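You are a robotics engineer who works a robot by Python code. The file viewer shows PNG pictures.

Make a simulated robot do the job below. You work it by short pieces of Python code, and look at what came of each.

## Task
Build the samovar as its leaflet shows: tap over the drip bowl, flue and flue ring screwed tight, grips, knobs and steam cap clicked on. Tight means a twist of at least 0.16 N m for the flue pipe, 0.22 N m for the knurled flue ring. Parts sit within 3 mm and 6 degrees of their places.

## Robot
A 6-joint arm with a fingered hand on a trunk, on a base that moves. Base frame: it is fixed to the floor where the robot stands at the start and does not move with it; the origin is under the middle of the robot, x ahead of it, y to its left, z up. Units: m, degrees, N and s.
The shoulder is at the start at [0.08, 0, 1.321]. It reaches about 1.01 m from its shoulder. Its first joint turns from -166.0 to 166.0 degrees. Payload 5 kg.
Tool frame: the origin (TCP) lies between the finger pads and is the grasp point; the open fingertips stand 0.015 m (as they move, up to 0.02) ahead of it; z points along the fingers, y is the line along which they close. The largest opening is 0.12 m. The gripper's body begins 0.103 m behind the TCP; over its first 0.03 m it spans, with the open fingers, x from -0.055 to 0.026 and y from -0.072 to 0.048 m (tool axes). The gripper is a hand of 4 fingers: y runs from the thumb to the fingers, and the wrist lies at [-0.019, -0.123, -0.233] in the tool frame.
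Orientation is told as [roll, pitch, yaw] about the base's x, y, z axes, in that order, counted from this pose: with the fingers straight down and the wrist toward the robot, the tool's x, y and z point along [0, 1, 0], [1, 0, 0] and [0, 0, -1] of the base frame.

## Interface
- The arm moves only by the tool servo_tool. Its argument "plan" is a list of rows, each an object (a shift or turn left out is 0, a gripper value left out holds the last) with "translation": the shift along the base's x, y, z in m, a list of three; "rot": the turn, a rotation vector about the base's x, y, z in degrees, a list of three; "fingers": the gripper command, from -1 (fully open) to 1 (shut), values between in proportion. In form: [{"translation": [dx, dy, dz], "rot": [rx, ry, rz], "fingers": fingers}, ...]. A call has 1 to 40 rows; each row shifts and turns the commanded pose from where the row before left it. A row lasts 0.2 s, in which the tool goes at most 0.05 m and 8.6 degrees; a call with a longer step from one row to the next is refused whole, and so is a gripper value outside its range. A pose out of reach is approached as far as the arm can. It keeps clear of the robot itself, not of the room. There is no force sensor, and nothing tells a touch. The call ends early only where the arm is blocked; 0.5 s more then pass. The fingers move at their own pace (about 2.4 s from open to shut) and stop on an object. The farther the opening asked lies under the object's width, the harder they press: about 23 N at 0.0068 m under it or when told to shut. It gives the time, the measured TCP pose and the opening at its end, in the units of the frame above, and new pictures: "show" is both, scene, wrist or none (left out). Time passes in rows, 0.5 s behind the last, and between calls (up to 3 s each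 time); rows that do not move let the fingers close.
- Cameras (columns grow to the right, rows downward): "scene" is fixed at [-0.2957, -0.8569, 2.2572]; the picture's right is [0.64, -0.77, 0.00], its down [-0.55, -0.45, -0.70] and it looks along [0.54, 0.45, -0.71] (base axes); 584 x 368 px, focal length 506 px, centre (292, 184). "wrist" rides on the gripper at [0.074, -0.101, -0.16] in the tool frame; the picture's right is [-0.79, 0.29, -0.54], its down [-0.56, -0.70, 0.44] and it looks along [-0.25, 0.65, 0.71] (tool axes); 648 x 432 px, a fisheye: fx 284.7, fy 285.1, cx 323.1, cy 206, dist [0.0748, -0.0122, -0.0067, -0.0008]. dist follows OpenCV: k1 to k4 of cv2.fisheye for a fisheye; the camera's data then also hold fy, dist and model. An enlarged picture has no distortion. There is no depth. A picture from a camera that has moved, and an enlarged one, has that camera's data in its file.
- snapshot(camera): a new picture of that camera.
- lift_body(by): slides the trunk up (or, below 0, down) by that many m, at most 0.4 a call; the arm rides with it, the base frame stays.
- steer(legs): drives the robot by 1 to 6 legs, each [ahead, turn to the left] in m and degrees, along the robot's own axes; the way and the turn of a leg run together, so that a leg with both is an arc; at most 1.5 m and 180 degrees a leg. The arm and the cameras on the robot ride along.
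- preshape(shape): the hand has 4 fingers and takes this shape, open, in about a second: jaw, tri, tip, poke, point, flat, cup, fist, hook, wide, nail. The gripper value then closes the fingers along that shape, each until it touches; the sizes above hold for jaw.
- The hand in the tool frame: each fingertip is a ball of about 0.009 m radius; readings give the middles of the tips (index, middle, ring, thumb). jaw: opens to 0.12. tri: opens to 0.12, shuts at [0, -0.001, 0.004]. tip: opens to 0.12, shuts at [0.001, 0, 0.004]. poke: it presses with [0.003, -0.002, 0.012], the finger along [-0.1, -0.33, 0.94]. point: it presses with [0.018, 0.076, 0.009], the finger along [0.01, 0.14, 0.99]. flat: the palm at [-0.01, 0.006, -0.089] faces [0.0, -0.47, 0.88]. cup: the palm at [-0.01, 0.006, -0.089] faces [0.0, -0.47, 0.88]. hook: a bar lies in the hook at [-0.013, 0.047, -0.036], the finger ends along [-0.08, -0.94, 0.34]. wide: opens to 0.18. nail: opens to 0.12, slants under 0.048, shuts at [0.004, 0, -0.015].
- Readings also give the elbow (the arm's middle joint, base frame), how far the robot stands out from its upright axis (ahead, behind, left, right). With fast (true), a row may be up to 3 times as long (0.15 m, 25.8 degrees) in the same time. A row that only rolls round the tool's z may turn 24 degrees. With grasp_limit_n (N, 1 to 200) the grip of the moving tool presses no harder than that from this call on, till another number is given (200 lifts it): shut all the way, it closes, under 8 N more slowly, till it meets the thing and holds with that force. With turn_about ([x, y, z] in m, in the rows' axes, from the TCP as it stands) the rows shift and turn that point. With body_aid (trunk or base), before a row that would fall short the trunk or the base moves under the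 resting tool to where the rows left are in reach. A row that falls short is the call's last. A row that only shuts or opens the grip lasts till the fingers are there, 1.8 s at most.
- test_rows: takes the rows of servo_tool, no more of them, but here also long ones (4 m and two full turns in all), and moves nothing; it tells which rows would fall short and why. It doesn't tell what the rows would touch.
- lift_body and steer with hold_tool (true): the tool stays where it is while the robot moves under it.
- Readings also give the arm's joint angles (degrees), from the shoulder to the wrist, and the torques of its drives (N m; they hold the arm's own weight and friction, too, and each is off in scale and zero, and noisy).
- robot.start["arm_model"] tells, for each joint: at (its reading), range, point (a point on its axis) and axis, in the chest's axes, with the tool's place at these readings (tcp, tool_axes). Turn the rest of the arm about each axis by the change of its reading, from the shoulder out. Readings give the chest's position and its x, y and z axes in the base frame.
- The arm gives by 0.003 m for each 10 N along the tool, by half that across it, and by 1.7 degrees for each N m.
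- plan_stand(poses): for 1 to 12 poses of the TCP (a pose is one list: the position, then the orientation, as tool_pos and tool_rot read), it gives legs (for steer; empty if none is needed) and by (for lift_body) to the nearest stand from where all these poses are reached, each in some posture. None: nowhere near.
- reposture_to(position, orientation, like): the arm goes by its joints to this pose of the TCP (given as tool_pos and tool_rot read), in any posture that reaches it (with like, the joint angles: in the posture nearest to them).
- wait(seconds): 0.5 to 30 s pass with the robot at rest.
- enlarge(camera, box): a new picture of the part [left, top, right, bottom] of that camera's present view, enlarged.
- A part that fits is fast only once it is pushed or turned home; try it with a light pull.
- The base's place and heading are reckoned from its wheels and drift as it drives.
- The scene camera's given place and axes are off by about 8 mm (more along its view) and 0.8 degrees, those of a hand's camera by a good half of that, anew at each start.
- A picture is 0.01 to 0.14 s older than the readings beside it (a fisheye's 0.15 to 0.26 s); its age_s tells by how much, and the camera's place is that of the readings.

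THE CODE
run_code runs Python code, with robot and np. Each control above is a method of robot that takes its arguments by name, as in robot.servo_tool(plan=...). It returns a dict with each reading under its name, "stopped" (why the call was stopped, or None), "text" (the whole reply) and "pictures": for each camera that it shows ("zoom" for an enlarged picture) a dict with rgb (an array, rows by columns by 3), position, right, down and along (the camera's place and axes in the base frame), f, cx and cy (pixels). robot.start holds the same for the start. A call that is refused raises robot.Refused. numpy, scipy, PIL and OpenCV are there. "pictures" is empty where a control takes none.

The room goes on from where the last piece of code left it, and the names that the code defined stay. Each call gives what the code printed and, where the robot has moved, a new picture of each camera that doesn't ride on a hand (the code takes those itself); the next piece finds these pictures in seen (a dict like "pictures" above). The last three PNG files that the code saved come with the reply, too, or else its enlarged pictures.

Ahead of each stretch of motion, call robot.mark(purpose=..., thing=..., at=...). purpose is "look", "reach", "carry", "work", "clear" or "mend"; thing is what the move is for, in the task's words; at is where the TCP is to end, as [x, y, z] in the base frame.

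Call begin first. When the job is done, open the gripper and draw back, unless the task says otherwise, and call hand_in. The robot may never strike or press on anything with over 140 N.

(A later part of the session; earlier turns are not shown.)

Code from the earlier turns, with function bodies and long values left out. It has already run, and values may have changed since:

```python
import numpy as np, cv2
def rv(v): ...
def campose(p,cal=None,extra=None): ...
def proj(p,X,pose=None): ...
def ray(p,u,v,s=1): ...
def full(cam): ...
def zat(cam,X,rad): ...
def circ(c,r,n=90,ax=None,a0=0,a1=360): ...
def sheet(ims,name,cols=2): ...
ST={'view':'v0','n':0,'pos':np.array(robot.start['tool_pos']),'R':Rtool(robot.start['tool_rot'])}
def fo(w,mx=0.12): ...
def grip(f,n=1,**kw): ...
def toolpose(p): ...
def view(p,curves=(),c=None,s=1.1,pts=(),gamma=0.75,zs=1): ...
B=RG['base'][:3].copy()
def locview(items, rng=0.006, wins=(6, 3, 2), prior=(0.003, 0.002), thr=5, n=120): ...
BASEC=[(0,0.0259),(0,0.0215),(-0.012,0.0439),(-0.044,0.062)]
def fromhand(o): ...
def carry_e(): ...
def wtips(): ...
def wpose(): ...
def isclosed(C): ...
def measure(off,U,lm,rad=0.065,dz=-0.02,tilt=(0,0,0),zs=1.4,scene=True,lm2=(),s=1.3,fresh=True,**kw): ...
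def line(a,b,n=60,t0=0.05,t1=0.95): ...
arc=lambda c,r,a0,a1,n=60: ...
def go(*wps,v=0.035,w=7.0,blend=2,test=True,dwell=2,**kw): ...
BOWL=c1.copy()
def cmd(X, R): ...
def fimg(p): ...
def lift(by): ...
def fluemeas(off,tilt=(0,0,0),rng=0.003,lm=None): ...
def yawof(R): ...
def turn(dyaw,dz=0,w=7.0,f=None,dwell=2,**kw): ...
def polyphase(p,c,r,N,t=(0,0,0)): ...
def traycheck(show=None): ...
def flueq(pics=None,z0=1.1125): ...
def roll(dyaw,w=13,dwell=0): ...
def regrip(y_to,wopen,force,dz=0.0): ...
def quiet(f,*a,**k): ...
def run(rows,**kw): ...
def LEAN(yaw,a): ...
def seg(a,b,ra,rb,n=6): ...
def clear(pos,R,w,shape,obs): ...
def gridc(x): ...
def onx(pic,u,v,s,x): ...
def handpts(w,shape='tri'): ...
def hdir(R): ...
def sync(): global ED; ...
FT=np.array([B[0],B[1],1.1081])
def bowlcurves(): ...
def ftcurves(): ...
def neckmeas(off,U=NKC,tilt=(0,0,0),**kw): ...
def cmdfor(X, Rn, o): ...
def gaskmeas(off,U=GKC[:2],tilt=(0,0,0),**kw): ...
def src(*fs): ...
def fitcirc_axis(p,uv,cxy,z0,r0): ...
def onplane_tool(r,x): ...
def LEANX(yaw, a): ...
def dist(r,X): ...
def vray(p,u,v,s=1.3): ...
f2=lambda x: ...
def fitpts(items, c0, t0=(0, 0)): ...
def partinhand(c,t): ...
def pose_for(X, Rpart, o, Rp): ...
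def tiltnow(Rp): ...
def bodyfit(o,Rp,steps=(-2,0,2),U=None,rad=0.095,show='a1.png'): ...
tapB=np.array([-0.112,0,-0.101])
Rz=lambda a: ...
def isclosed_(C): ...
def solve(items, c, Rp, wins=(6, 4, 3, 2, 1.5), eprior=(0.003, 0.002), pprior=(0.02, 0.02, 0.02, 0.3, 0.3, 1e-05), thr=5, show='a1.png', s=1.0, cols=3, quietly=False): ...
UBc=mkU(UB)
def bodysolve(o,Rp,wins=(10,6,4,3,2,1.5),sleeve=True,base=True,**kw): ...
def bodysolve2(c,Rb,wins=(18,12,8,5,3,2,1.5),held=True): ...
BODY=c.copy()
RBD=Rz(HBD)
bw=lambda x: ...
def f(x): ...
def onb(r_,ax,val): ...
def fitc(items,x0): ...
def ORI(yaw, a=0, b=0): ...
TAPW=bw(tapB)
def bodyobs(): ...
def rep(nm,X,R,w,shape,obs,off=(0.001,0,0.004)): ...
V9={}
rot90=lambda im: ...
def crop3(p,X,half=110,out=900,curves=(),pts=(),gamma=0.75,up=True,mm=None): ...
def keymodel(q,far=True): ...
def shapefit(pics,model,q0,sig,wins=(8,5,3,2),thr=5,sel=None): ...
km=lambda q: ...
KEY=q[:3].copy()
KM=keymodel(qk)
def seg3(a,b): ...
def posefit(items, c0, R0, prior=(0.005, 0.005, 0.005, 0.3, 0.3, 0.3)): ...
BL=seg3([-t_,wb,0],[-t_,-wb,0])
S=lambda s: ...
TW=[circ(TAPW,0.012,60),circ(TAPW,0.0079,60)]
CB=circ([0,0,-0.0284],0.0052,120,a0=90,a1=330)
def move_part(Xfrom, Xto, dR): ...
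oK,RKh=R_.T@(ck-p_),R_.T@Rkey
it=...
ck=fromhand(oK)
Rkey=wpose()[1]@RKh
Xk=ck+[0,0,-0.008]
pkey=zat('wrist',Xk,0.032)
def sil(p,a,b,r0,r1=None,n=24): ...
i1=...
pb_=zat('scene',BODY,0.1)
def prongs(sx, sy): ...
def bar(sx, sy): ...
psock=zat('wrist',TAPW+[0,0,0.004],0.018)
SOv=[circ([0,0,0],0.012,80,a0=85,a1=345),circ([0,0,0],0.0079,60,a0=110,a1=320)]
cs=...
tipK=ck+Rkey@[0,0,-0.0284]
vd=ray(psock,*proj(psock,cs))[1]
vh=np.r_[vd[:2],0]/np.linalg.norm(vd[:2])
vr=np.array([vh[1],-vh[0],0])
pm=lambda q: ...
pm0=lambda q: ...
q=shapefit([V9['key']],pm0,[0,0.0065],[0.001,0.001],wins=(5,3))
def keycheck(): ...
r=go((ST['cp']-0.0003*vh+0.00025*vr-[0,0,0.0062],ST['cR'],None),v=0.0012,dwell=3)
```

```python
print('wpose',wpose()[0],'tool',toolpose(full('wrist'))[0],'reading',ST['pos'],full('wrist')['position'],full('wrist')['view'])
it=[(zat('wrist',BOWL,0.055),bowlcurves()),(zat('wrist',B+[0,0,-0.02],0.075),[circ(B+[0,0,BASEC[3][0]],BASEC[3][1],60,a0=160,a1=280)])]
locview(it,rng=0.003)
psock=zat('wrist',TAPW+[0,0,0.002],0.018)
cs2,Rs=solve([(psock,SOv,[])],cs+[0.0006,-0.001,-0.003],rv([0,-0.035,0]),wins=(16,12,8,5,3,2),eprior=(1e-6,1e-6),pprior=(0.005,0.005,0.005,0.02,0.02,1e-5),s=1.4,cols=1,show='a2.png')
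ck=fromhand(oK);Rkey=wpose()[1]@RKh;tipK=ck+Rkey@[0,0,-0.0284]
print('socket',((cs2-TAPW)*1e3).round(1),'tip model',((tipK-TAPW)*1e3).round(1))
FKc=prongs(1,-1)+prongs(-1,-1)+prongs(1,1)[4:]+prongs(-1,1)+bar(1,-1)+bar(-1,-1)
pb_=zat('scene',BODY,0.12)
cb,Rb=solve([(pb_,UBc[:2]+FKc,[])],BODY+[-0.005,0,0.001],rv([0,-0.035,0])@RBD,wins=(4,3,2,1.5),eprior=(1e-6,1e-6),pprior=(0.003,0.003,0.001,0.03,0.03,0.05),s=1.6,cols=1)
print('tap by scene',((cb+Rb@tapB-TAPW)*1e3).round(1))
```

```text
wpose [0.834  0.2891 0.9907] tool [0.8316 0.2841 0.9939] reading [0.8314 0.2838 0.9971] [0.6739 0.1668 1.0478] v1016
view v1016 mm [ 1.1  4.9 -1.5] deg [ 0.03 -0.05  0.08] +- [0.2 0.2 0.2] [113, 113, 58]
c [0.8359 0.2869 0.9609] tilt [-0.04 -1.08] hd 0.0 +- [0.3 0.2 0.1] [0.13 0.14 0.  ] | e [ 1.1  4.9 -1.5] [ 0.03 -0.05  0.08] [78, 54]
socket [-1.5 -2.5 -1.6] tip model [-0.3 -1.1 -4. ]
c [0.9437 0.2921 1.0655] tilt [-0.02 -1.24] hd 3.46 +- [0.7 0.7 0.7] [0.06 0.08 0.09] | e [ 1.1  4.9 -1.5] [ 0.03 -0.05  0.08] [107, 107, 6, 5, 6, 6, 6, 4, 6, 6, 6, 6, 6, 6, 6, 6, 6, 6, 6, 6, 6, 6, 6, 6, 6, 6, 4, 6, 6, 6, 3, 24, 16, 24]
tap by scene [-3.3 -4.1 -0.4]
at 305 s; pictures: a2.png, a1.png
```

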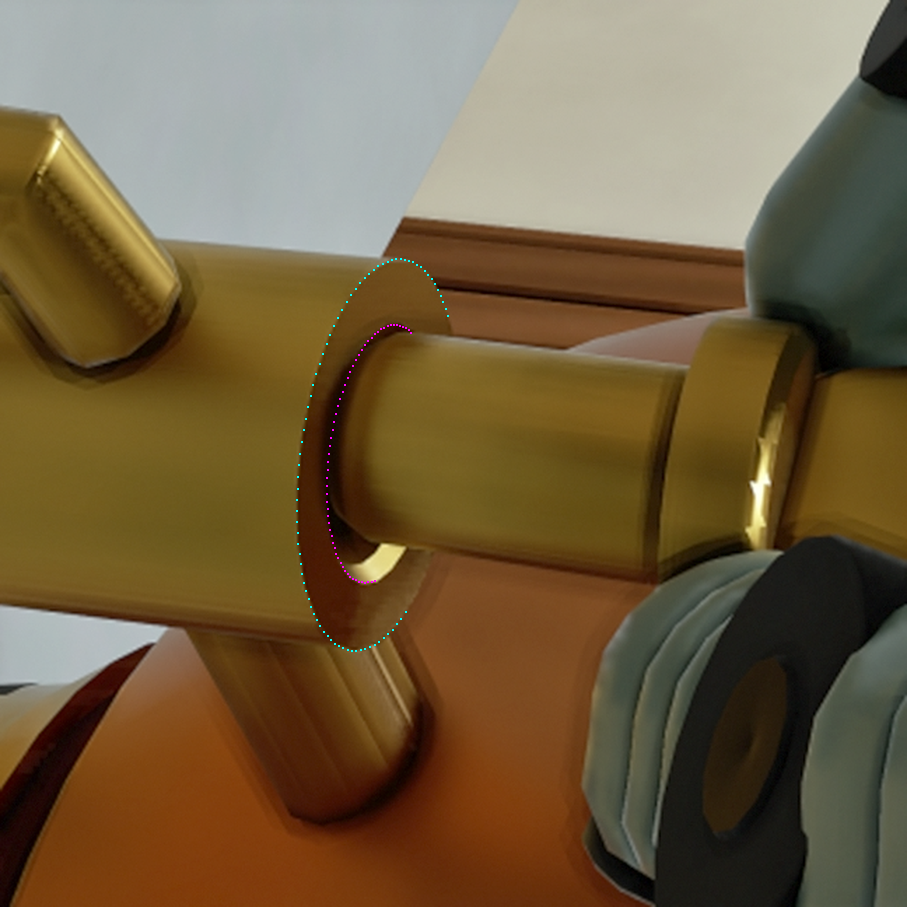

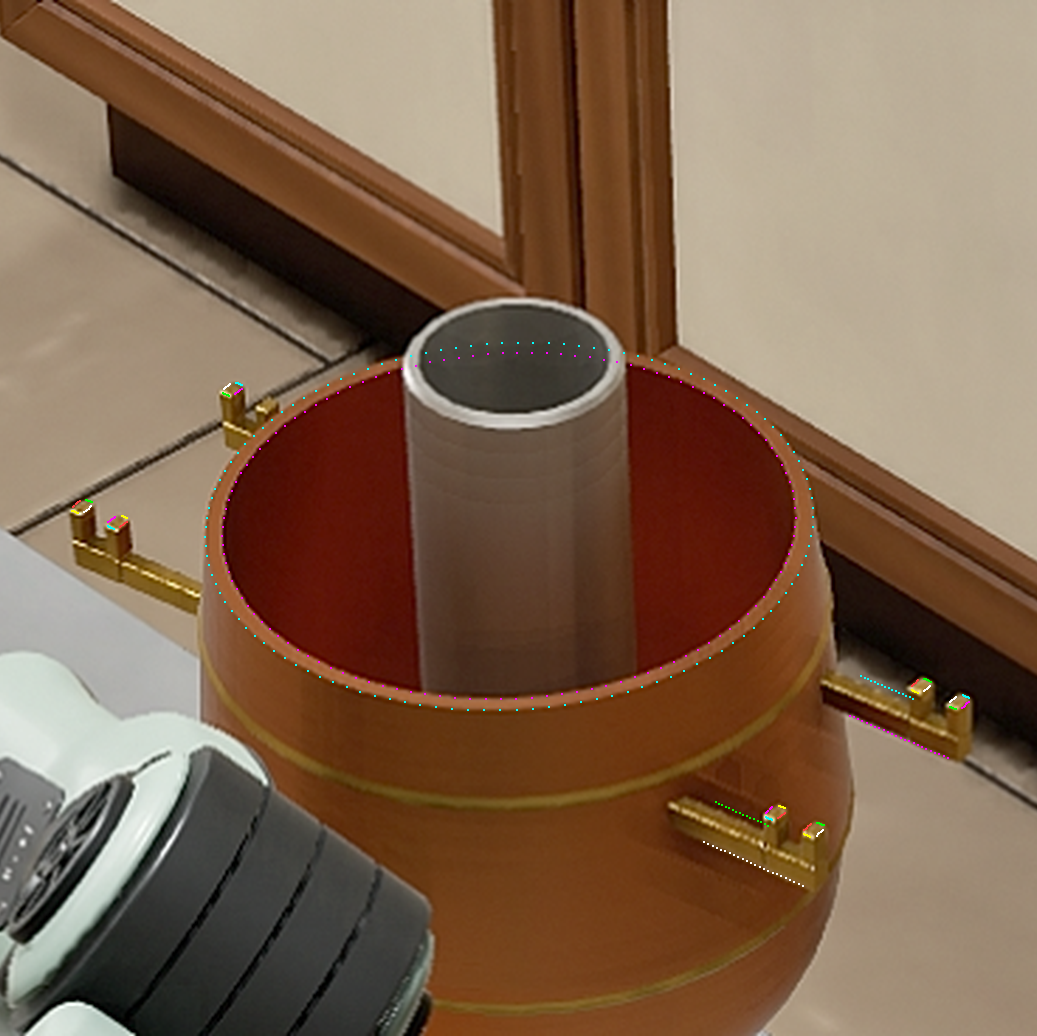

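```python
psock=zat('wrist',cs2+[0,0,0.002],0.014)
i1,r1=crop3(psock,cs2,mm=13,out=1300,gamma=0.5,curves=[circ([0,0,0],0.0079,90)@Rs.T+cs2]);i1.save('a1.png')
Xk=ck+[0,0,0.0];pkey=zat('wrist',Xk,0.036)
i2,r2=crop3(pkey,Xk,mm=34,out=1300,gamma=0.55);i2.save('a2.png')
```

```text
at 305 s; pictures: a1.png, a2.png
```

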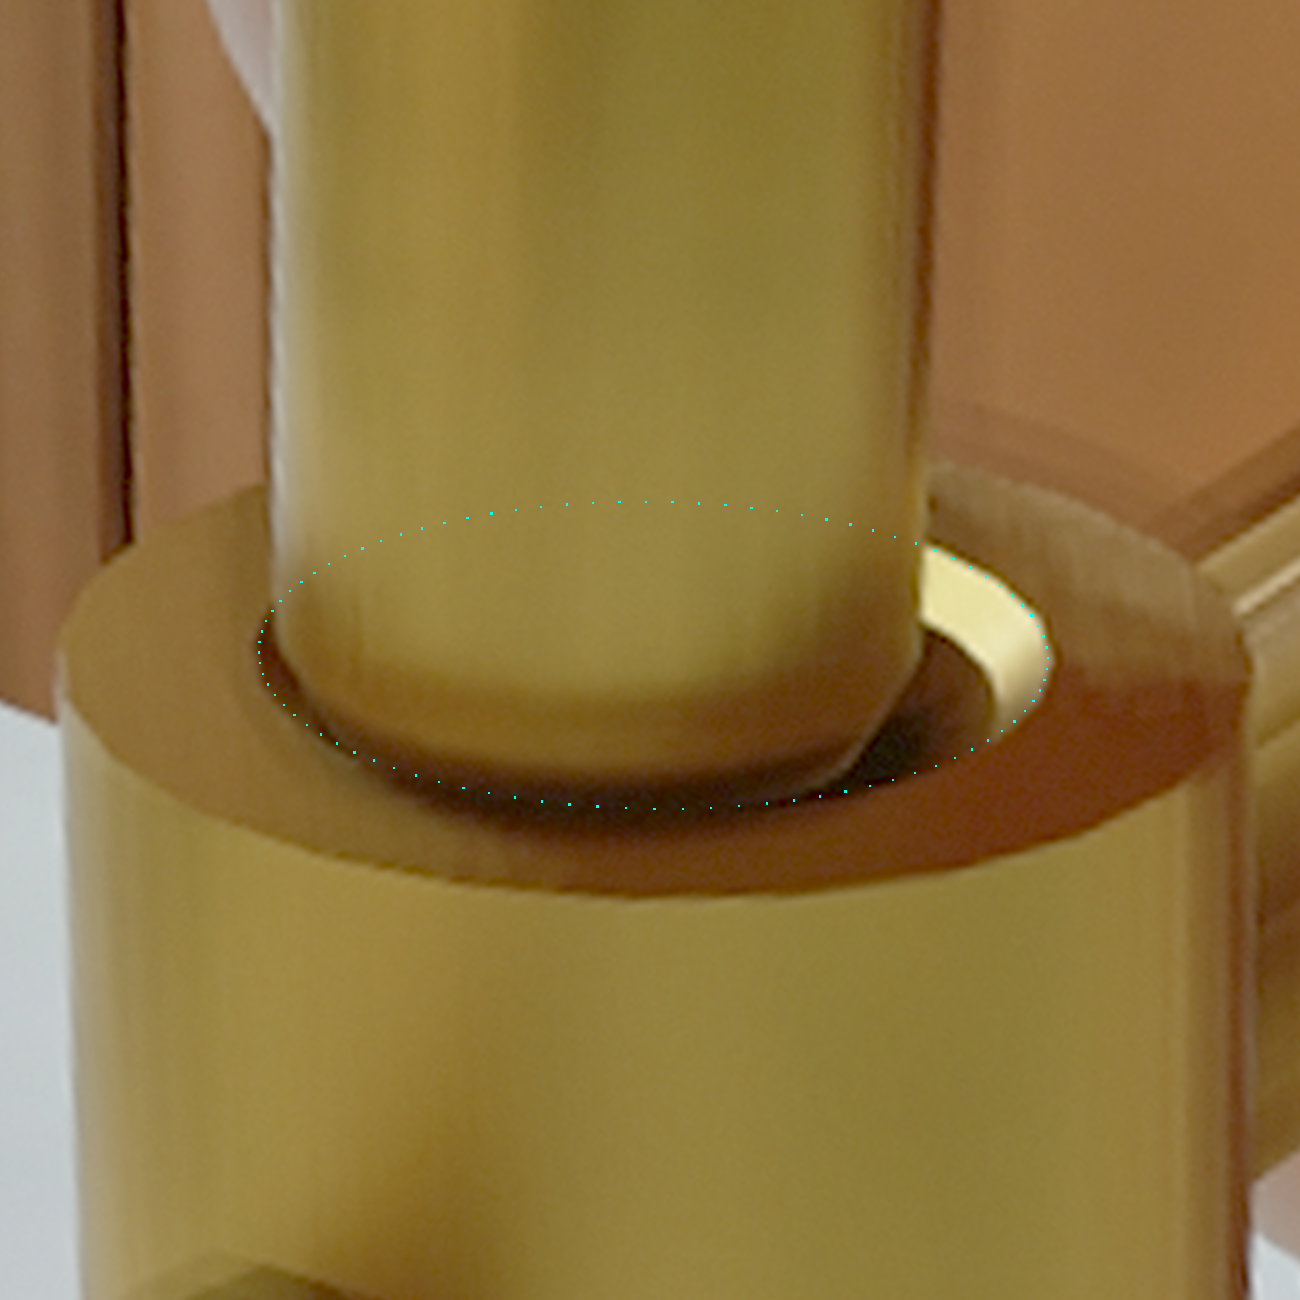

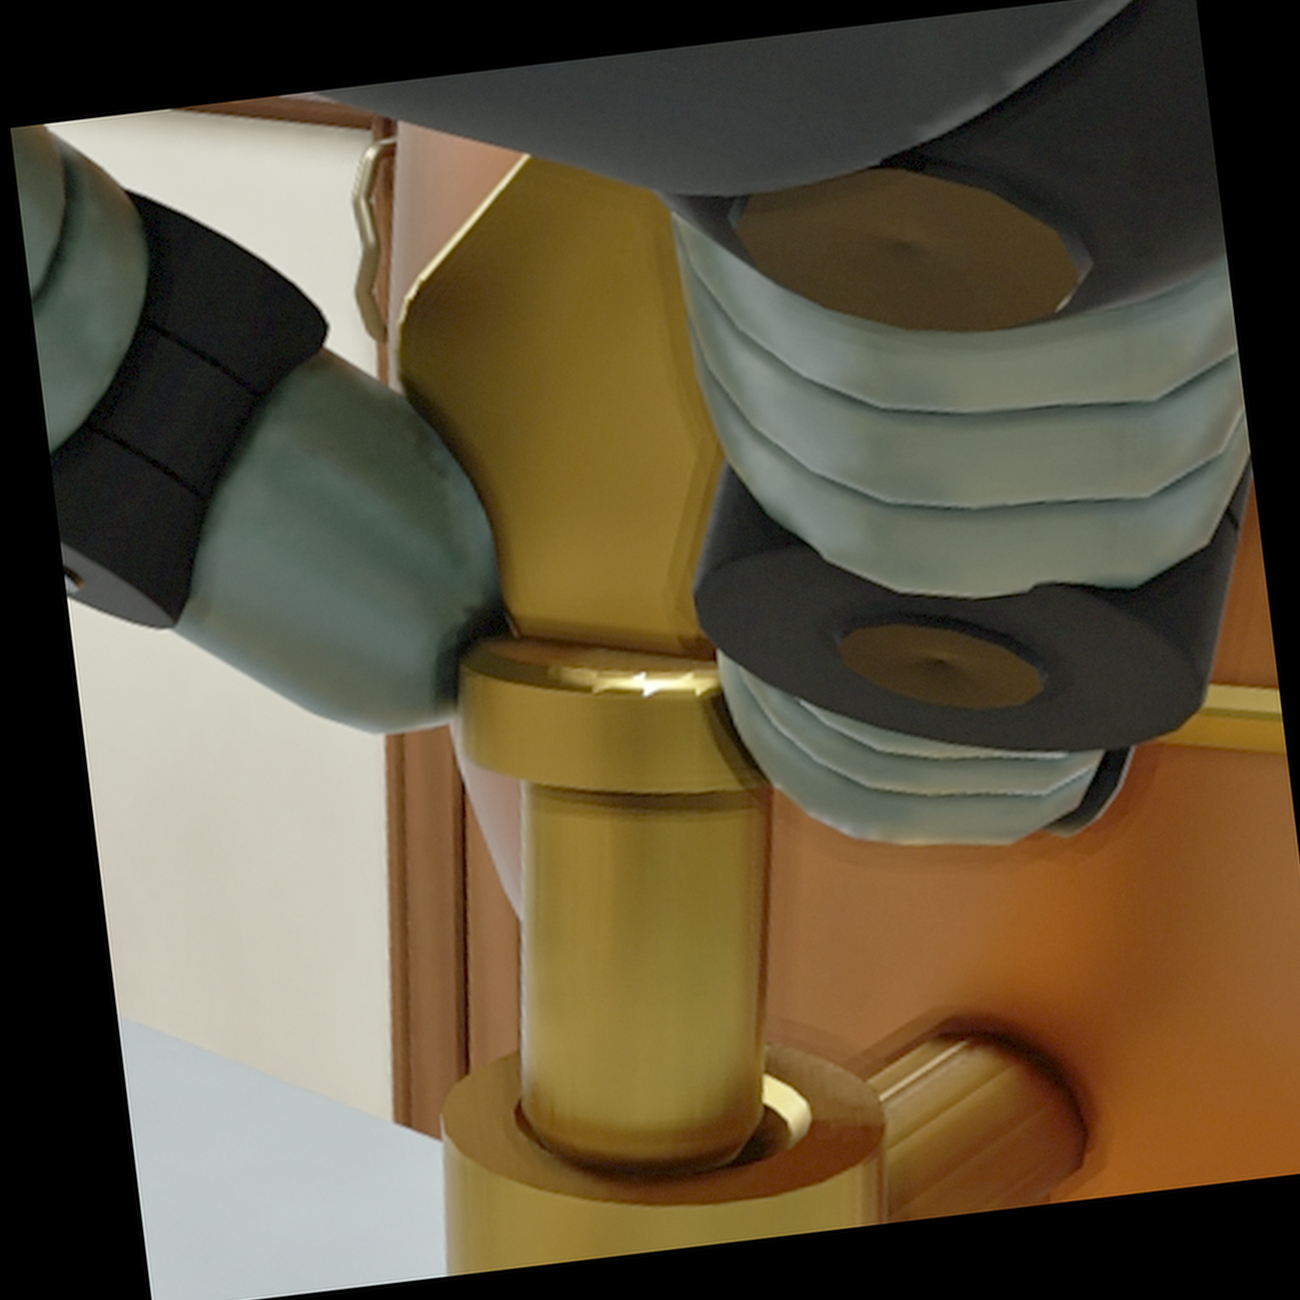

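```python
p_,R_=wpose();oK=oK+R_.T@(-0.0027*vd)
p0_=ST['cp'].copy()
r=go((p0_+[0.0012,0,0.002],ST['cR'],None),(p0_+[0.0024,0,0.002],ST['cR'],None),(p0_+[0.0024,0,-0.004],ST['cR'],None),v=0.0011,dwell=3);print(r['fingertips'])
def keycheck():
    carry_e()
    it=[(zat('wrist',BOWL,0.055),bowlcurves()),(zat('wrist',B+[0,0,-0.02],0.075),[circ(B+[0,0,BASEC[3][0]],BASEC[3][1],60,a0=160,a1=280)])]
    locview(it,rng=0.003)
    psock=zat('wrist',TAPW+[0,0,0.004],0.022)
    ck=fromhand(oK);Rkey=wpose()[1]@RKh
    i1,r1=crop3(psock,TAPW+[0,0,0.004],mm=20,out=900,gamma=0.55,curves=[u@Rkey.T+ck for u in [KM[6],CB[::3]]]+[circ(TAPW,0.012,60),circ(TAPW,0.0079,60)])
    pb_=zat('scene',BODY,0.12)
    cb,Rb=solve([(pb_,UBc[:2]+FKc[:28],[])],BODY,Rz(2.8),wins=(8,6,4,3,2,1.5),eprior=(1e-6,1e-6),pprior=(0.003,0.003,0.0005,0.03,0.03,0.05),show=None)
    sheet([i1,view(pb_,[u@Rb.T+cb for u in UBc[:2]+FKc[:28]],s=1.38)],'a1.png',2)
    print('tip model',((ck+Rkey@[0,0,-0.0284]-TAPW)*1e3).round(1));return cb,Rb
cb,Rb=keycheck()
```

```text
[v1017] t=307.7 pos [0.8322, 0.2835, 0.9915] rot [-45.6, -3.4, 94.3] open 0.0144 | dev mm [-0.8 -0.1  2.1] deg [ 0.1 -0.  -0.1] | q [16.3, 6.6, 0.0, 104.9, 39.8, -67.7, -101.0] tq [-1.05, 14.16, -1.43, 12.0, 1.47, 1.33, 0.0]  
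[[0.0016, 0.0141, 0.0054], [-0.0107, -0.0037, -0.0691], [-0.0331, -0.0047, -0.077], [0.0028, -0.0175, 0.0029]]
view v1017 mm [ 2.4  4.1 -3.1] deg [-0.01  0.03 -0.03] +- [0.2 0.2 0.2] [112, 113, 59]
c [0.9478 0.2927 1.0639] tilt [-0.18  0.1 ] hd 3.48 +- [0.5 0.4 0.5] [0.06 0.09 0.1 ] | e [ 2.4  4.1 -3.1] [-0.01  0.03 -0.03] [108, 107, 6, 6, 6, 6, 6, 6, 6, 6, 6, 6, 6, 6, 6, 6, 6, 6, 6, 6, 6, 6, 6, 6, 6, 6, 3, 6, 6, 6]
tip model [-0.4 -3.3 -7.9]
at 308 s; pictures: scene, a1.png
```

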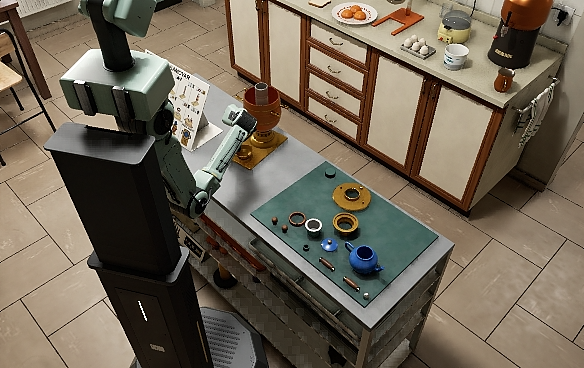

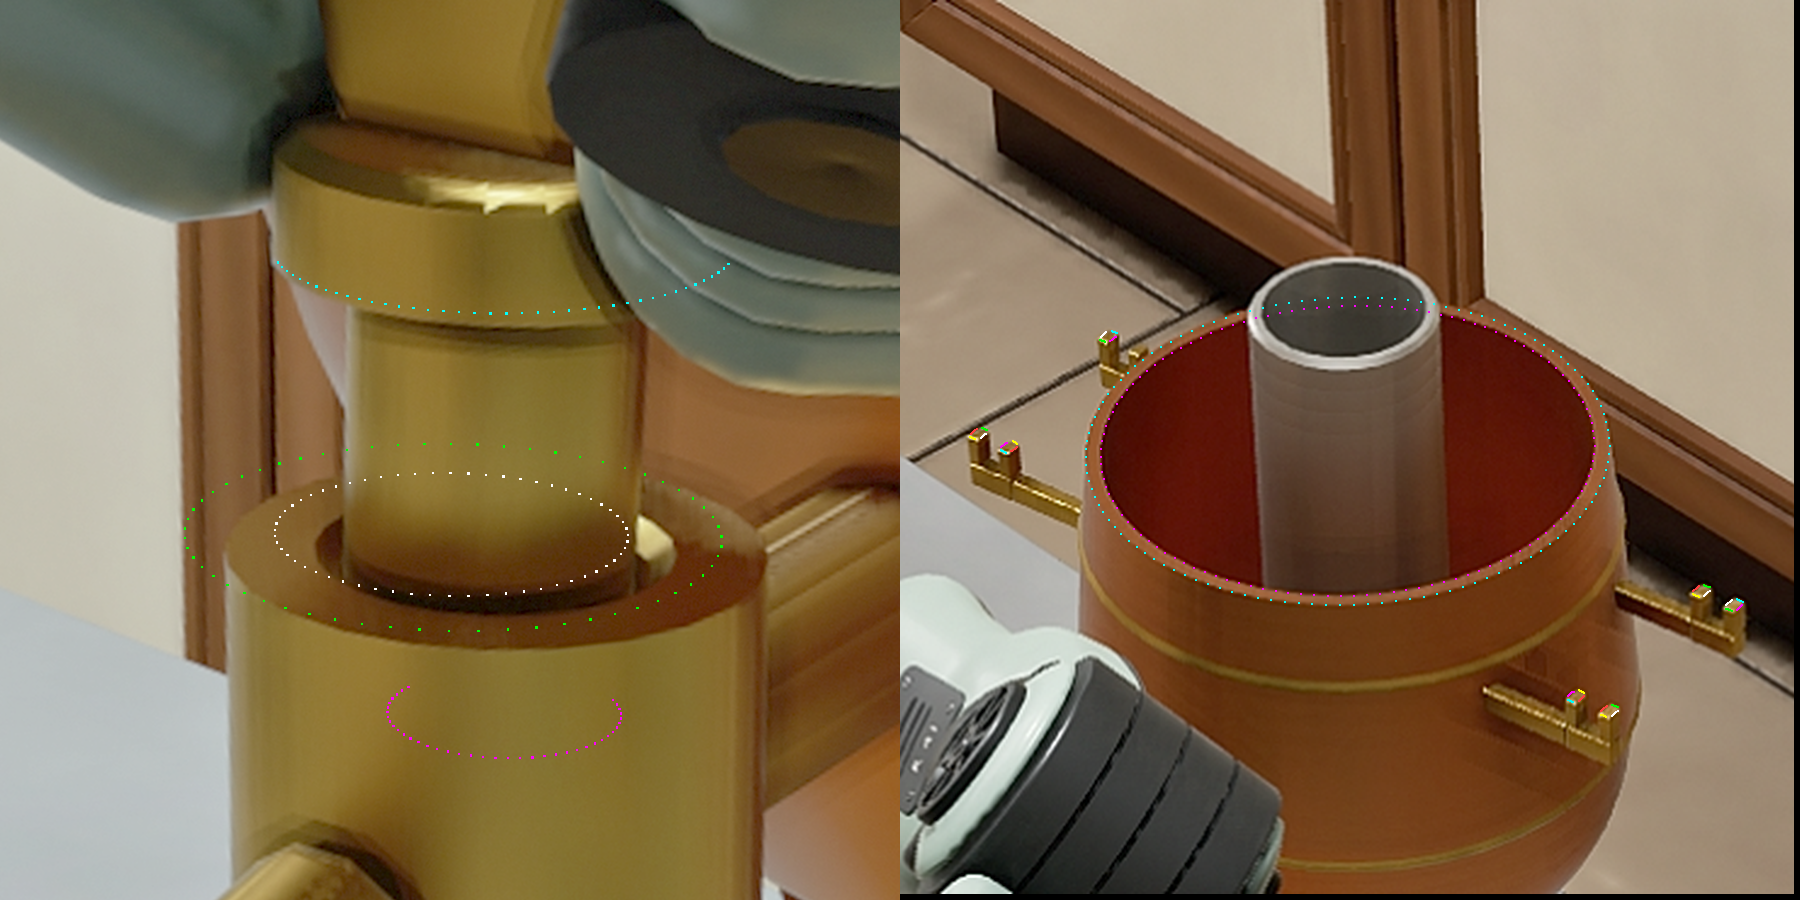

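```python
p0_=ST['cp'].copy()
r=go((p0_+[0,0.0003,-0.009],ST['cR'],None),(p0_+[-0.0002,0.0036,-0.0128],ST['cR'],None,0.0012),v=0.002,dwell=3);print(r['fingertips'])
cb,Rb=keycheck()
```

```text
[v1018] t=310.6 pos [0.8347, 0.2872, 0.9784] rot [-45.6, -3.4, 94.3] open 0.0157 | dev mm [1.9 0.  1.8] deg [ 0.1 -0.  -0.1] | q [15.9, 6.3, 0.0, 103.2, 40.1, -65.9, -102.1] tq [-0.41, 13.34, -1.48, 11.74, 1.55, 1.65, -0.04]  
[[0.002, 0.0141, 0.0036], [-0.0107, -0.0037, -0.0691], [-0.0331, -0.0047, -0.077], [0.0001, -0.0187, 0.0025]]
view v1018 mm [ 1.3  3.6 -3.5] deg [0.03 0.03 0.01] +- [0.2 0.2 0.2] [109, 114, 52]
c [0.9473 0.2929 1.0639] tilt [-0.16  0.12] hd 2.38 +- [0.5 0.4 0.5] [0.06 0.09 0.1 ] | e [ 1.3  3.6 -3.5] [0.03 0.03 0.01] [104, 108, 6, 6, 6, 6, 6, 5, 6, 6, 6, 6, 6, 6, 6, 6, 6, 6, 6, 6, 6, 6, 6, 6, 6, 6, 5, 6, 6, 6]
tip model [ -0.4   0.2 -20.4]
at 311 s; pictures: scene, a1.png
```

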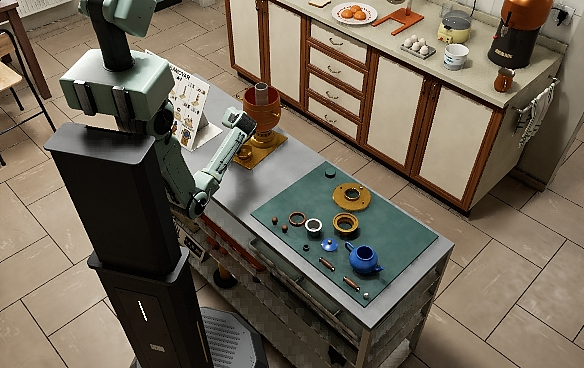

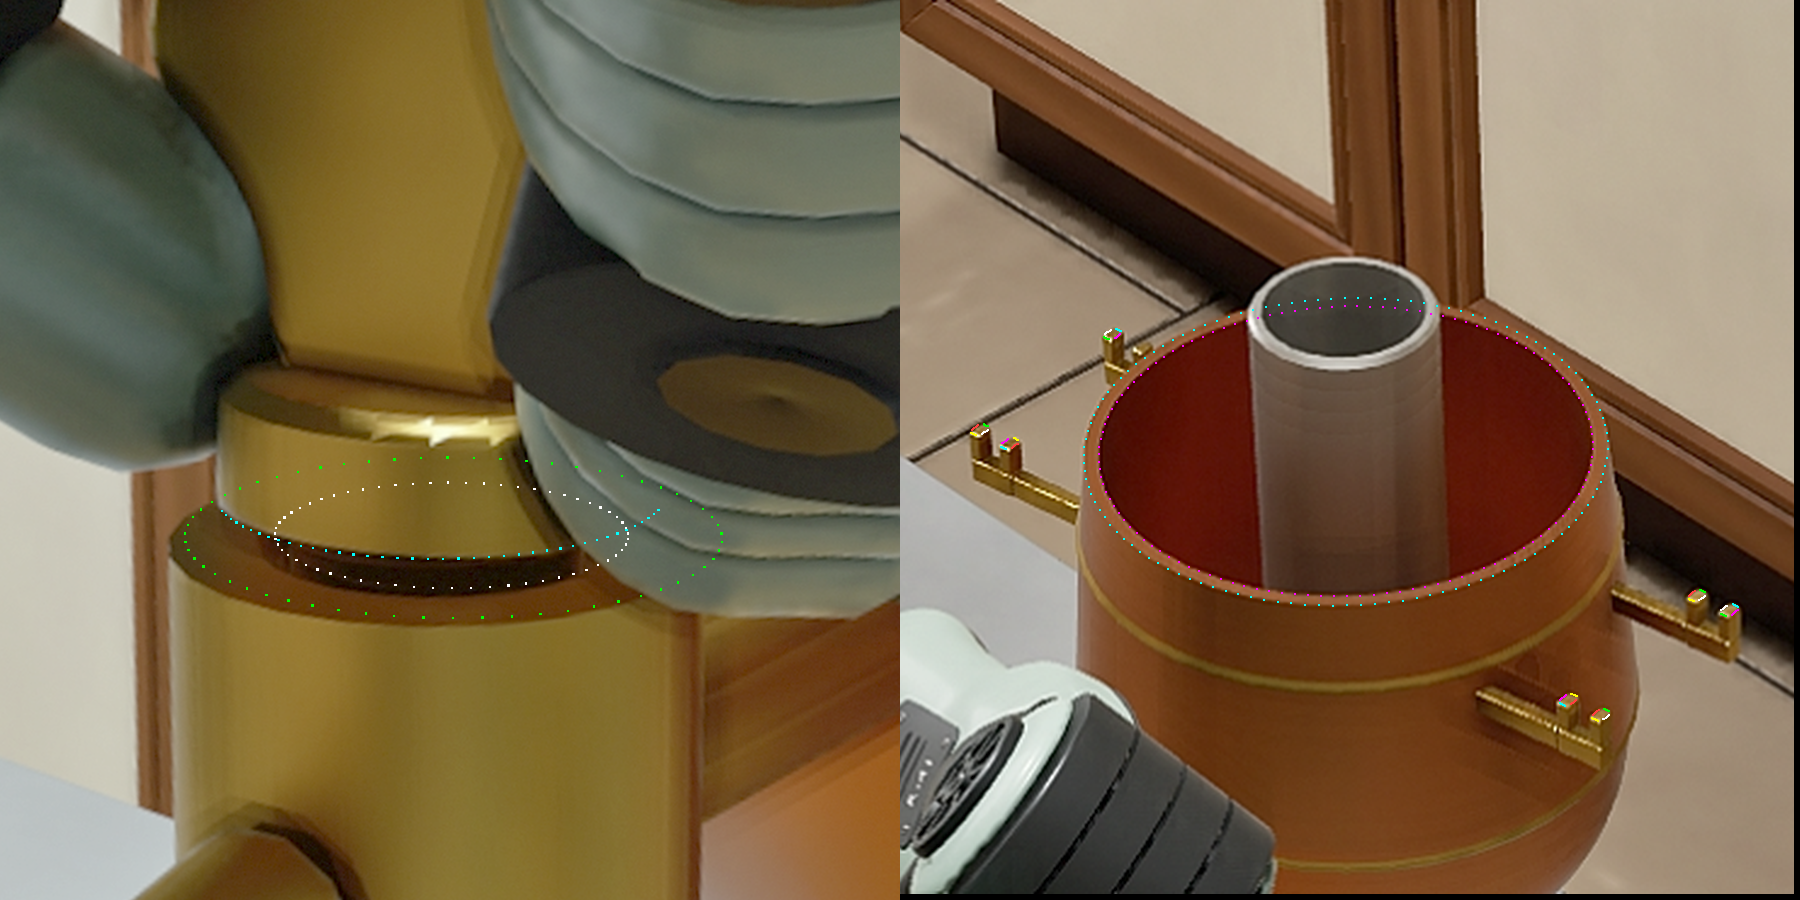

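```python
r=go((ST['cp']+[0.0003,0.0006,-0.0019],ST['cR'],None),v=0.001,dwell=1)
robot.mark(purpose='clear',thing='tap key',at=[float(x) for x in ST['cp']])
r=grip(fo(0.05),n=2);print(r['fingertips'])
def regsam(extra=()):
    carry_e()
    it=[(zat('wrist',BOWL,0.055),bowlcurves()),(zat('wrist',B+[0,0,-0.02],0.075),[circ(B+[0,0,BASEC[3][0]],BASEC[3][1],60,a0=160,a1=280)])]+list(extra)
    locview(it,rng=0.003)
regsam()
pkey=zat('wrist',TAPW+[0,0,0.014],0.032)
KMv=[KM[i] for i in (0,1,2,3,4,5,6)]+[BL[20:180:8]]
ckk,Rkk=solve([(pkey,KMv,[])],TAPW+[-0.001,0,0.006],Rz(2),wins=(12,8,5,3,2),eprior=(1e-6,1e-6),pprior=(0.001,0.001,0.003,0.02,0.02,0.3),show=None)
print('key-tap',((ckk-TAPW)*1e3).round(1))
crop3(pkey,TAPW+[0,0,0.014],mm=30,out=1100,gamma=0.55,curves=[u@Rkk.T+ckk for u in KMv]+TW)[0].save('a1.png')
```

```text
[v1019] t=311.9 pos [0.8336, 0.2867, 0.9789] rot [-45.6, -3.4, 94.3] open 0.0158 | dev mm [ 0.5 -1.1  4.2] deg [ 0.1 -0.  -0.1] | q [15.8, 6.2, 0.0, 103.0, 40.1, -65.6, -102.2] tq [-1.54, 12.6, -1.92, 12.15, 1.43, 1.52, 0.06]  
[v1020] t=313.7 pos [0.8336, 0.2868, 0.979] rot [-45.6, -3.4, 94.3] open 0.0502 | dev mm [ 0.5 -1.   4.3] deg [ 0.1 -0.  -0.1] | q [15.8, 6.2, 0.0, 103.0, 40.1, -65.6, -102.2] tq [-0.23, 12.15, -1.18, 11.58, 1.56, 1.47, -0.06]  
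[[0.0004, 0.0342, 0.0052], [-0.0115, -0.0035, -0.0561], [-0.0326, -0.0078, -0.0662], [0.0, -0.0354, 0.003]]
view v1020 mm [ 2.7  4.  -3.2] deg [ 0.01 -0.01  0.01] +- [0.2 0.2 0.2] [114, 113, 49]
c [0.8382 0.2904 0.9683] tilt [ 0.39 -2.17] hd 7.91 +- [0.1 0.1 0. ] [0.16 0.22 0.2 ] | e [ 2.7  4.  -3.2] [ 0.01 -0.01  0.01] [24, 24, 24, 9, 24, 17, 36, 19]
key-tap [0.8 1.  5.9]
at 314 s; pictures: scene, a1.png
```

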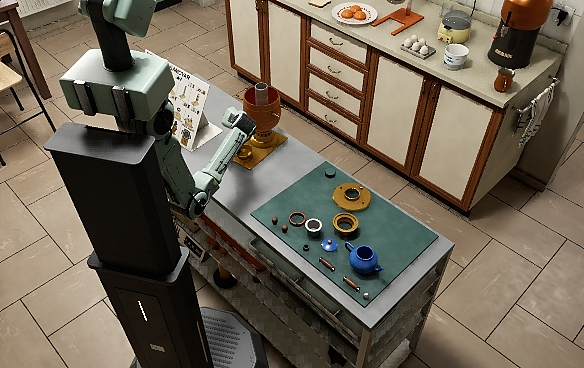

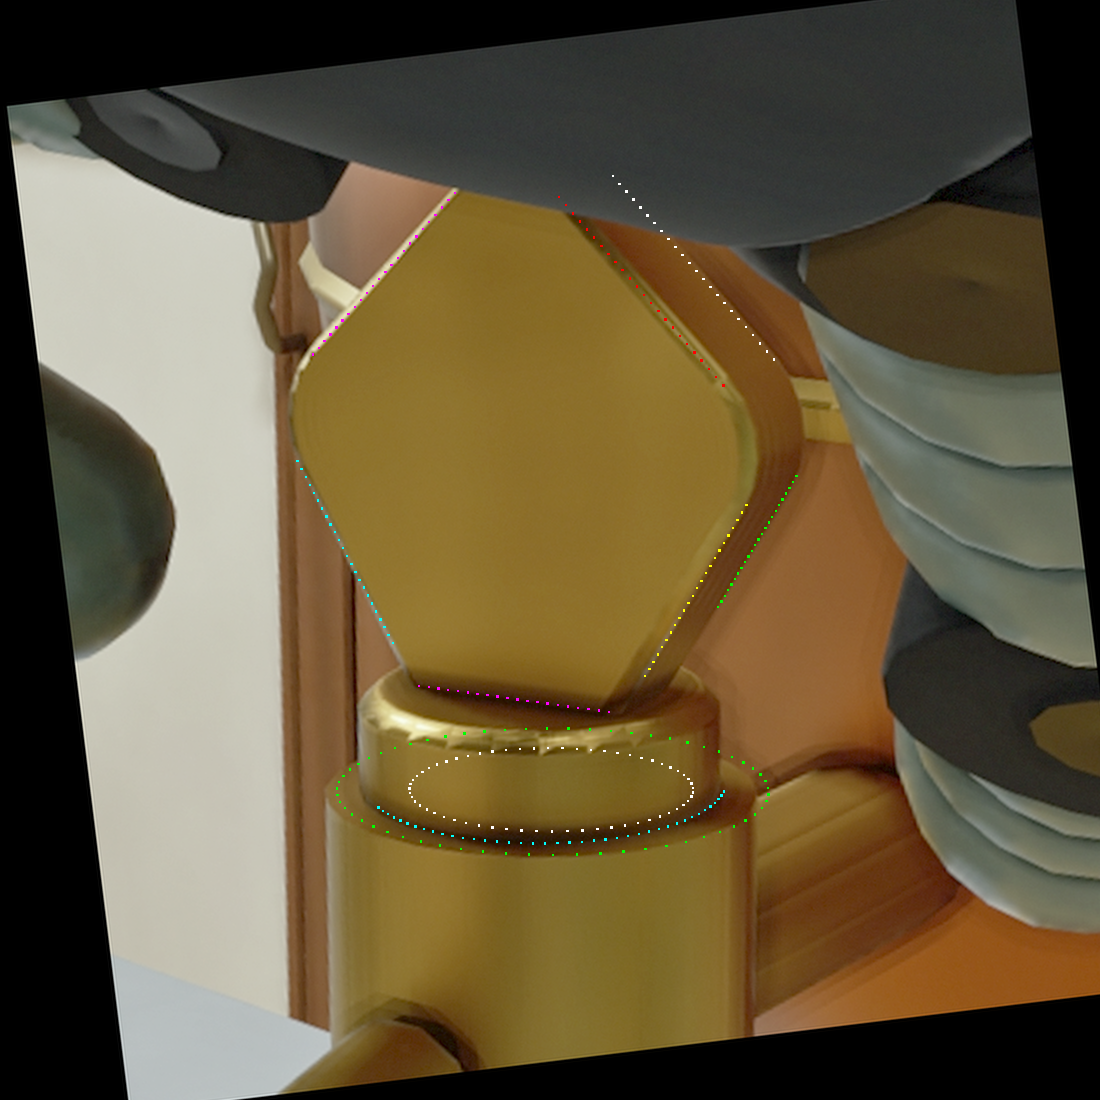

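```python
psock=zat('wrist',TAPW+[0,0,0.002],0.02)
cs,Rs=solve([(psock,[circ([0,0,0],0.012,80,a0=115,a1=315)]+sil(psock,[0,0,0],[0,0,1],0.012)[:0],[])],TAPW+[-0.0006,0.0003,0],np.eye(3),wins=(12,8,5,3,2),eprior=(1e-6,1e-6),pprior=(0.001,0.001,0.0003,0.002,0.002,1e-5),show=None)
print('socket',((cs-TAPW)*1e3).round(1))
pkey=zat('wrist',TAPW+[0,0,0.016],0.028)
i1,r1=crop3(pkey,TAPW+[0,0,0.016],mm=22,out=1300,gamma=0.55);i1.save('a1.png')
i2,r2=crop3(V9['key'],KEY+[0,0,0.010],mm=22,out=1300,gamma=0.55);i2.save('a2.png')
for p in (pkey,V9['key']):
    d=ray(p,*proj(p,(TAPW if p is pkey else KEY)+[0,0,0.012]))[1];print('azimuth',np.degrees(np.arctan2(d[1],d[0])),'elev',np.degrees(np.arcsin(d[2])))
```

```text
c [0.8367 0.2896 0.9626] tilt [-0.03  0.02] hd -0.0 +- [0.3 0.2 0.1] [0.09 0.1  0.  ] | e [ 2.7  4.  -3.2] [ 0.01 -0.01  0.01] [76]
socket [-0.7  0.3  0.1]
azimuth 35.238808385803885 elev -14.343874584542965
azimuth 24.00494136631084 elev -26.00174351881058
at 314 s; pictures: a1.png, a2.png
```

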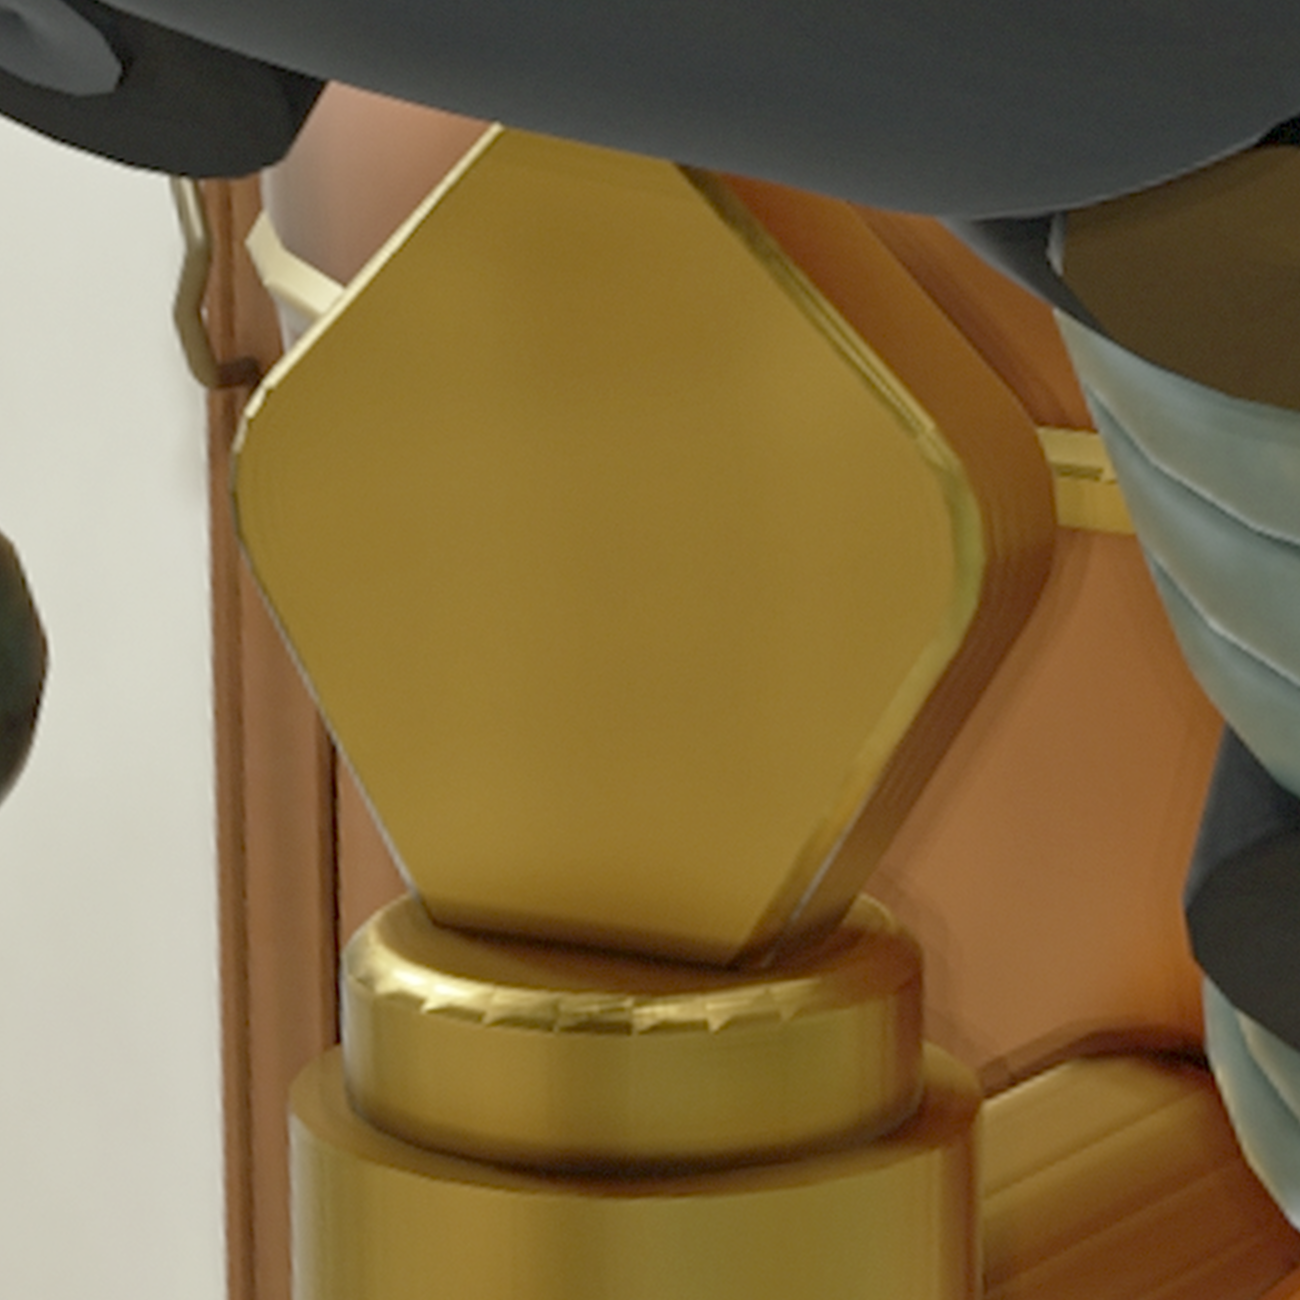

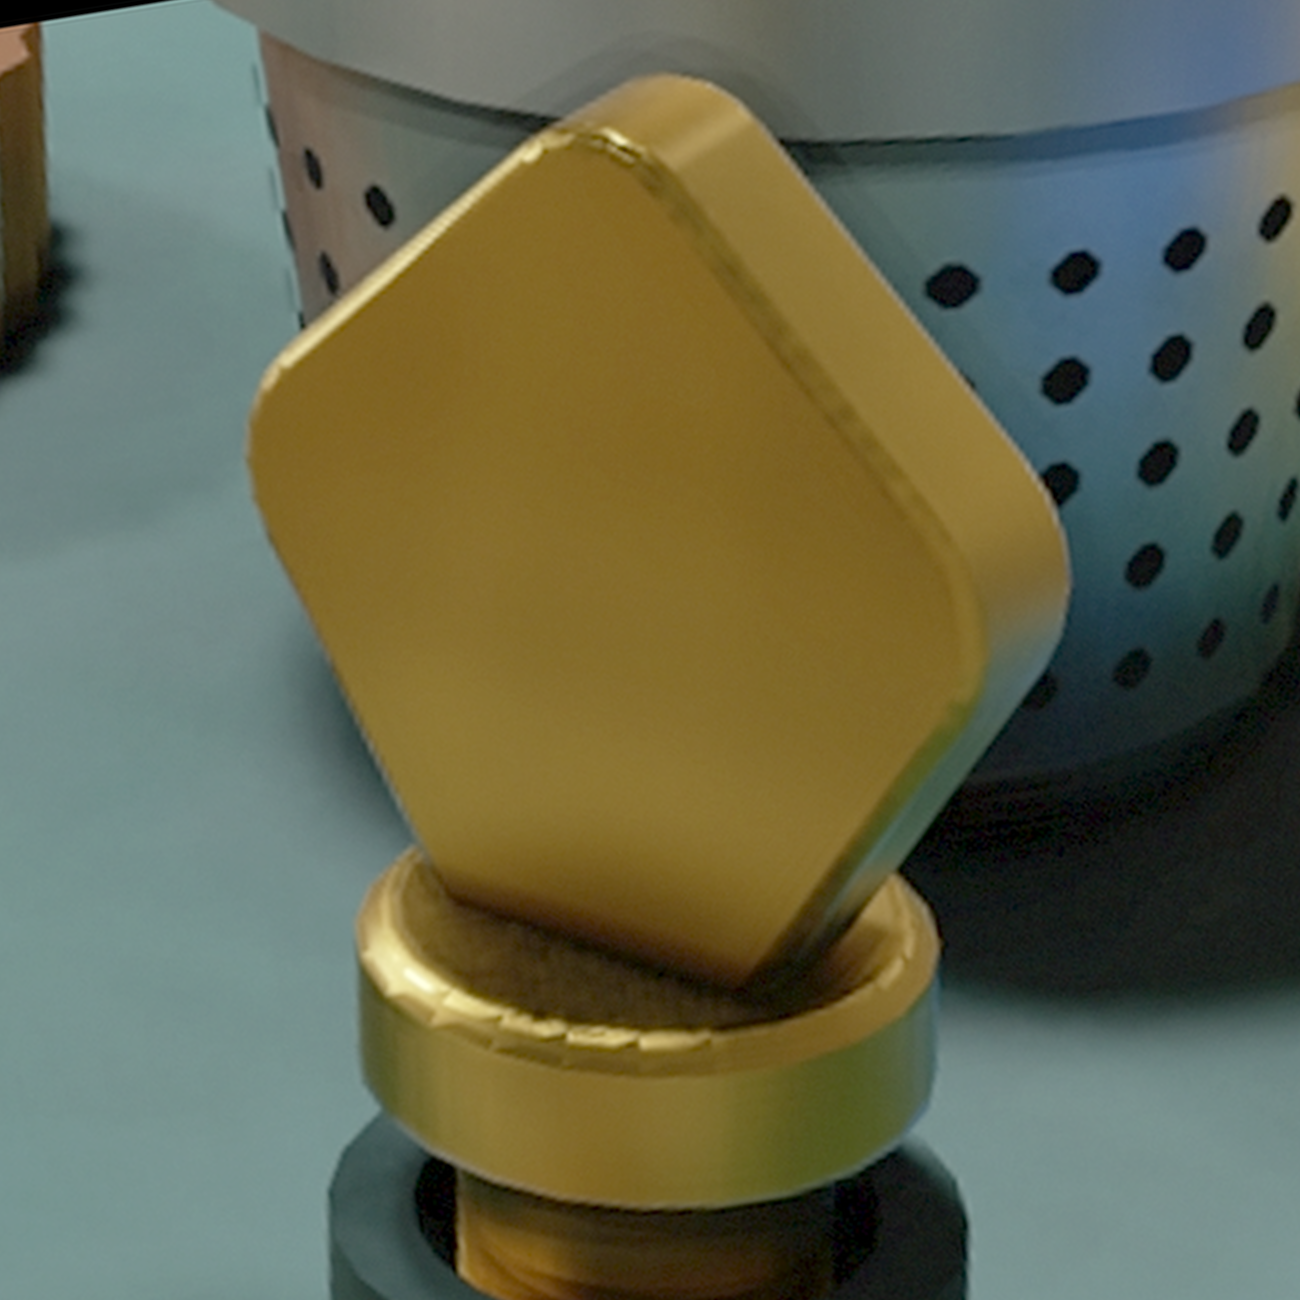

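```python
robot.mark(purpose='work',thing='tap key',at=[float(x) for x in ST['cp']])
T=wtips();print('tips-socket',((T[[0,3]]-cs)*1e3).round(1))
mid=(T[0]+T[3])/2;d=np.r_[cs[0]+0.001-mid[0],cs[1]-mid[1],cs[2]+0.0085-mid[2]];print(d)
r=go((ST['cp']+d,ST['cR'],fo(0.03)),v=0.002,dwell=0)
r=grip(1,n=1,grasp_limit_n=5);print(r['fingertips'])
r=go((ST['cp'],Rz(-4.0)@ST['cR'],None),w=1.3,dwell=2)
robot.mark(purpose='clear',thing='tap key',at=[float(x) for x in ST['cp']])
r=grip(fo(0.05),n=2)
regsam()
pkey=zat('wrist',TAPW+[0,0,0.016],0.028)
i1,r1=crop3(pkey,TAPW+[0,0,0.016],mm=22,out=1300,gamma=0.55,curves=TW);i1.save('a1.png')
d=ray(pkey,*proj(pkey,TAPW+[0,0,0.012]))[1];print('azimuth',np.degrees(np.arctan2(d[1],d[0])))
```

```text
tips-socket [[ -1.7  37.1   9.4]
 [  2.4 -32.4   6.9]]
[ 0.0006 -0.0024  0.0004]
[v1021] t=315.7 pos [0.8355, 0.2855, 0.9775] rot [-45.6, -3.5, 94.3] open 0.0322 | dev mm [1.8 0.1 2.4] deg [ 0.2 -0.  -0.1] | q [16.0, 6.3, 0.0, 102.8, 40.3, -65.7, -102.4] tq [-0.68, 13.14, -1.35, 11.99, 1.4, 1.47, 0.14]  
[v1022] t=317.0 pos [0.8355, 0.2856, 0.9773] rot [-45.5, -3.4, 94.3] open 0.0169 | dev mm [1.8 0.2 2.2] deg [ 0.1  0.1 -0.1] | q [16.0, 6.3, 0.0, 102.8, 40.3, -65.7, -102.4] tq [-1.38, 13.26, -1.66, 11.92, 1.45, 1.5, 0.09]  
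[[0.0024, 0.0153, 0.0052], [-0.0126, -0.0041, -0.058], [-0.033, -0.0075, -0.0682], [-0.0006, -0.0189, 0.0036]]
[v1023] t=318.8 pos [0.8355, 0.2853, 0.9775] rot [-45.6, -3.5, 90.5] open 0.0152 | dev mm [ 1.8 -0.1  2.4] deg [ 0.2 -0.1  0.1] | q [14.5, 5.3, 0.0, 104.1, 36.6, -62.8, -97.9] tq [0.42, 12.63, -1.79, 12.45, 1.21, 1.48, 0.13]  
[v1024] t=320.6 pos [0.8354, 0.2854, 0.9774] rot [-45.6, -3.5, 90.5] open 0.0509 | dev mm [1.7 0.  2.3] deg [ 0.2 -0.1  0.1] | q [14.5, 5.3, 0.0, 104.1, 36.6, -62.8, -97.9] tq [-1.03, 12.22, -1.24, 11.35, 1.26, 1.51, 0.1]  
view v1024 mm [ 1.5  5.2 -4.7] deg [0.   0.01 0.02] +- [0.2 0.2 0.2] [113, 115, 46]
azimuth 32.11820460315824
at 321 s; pictures: scene, a1.png
```

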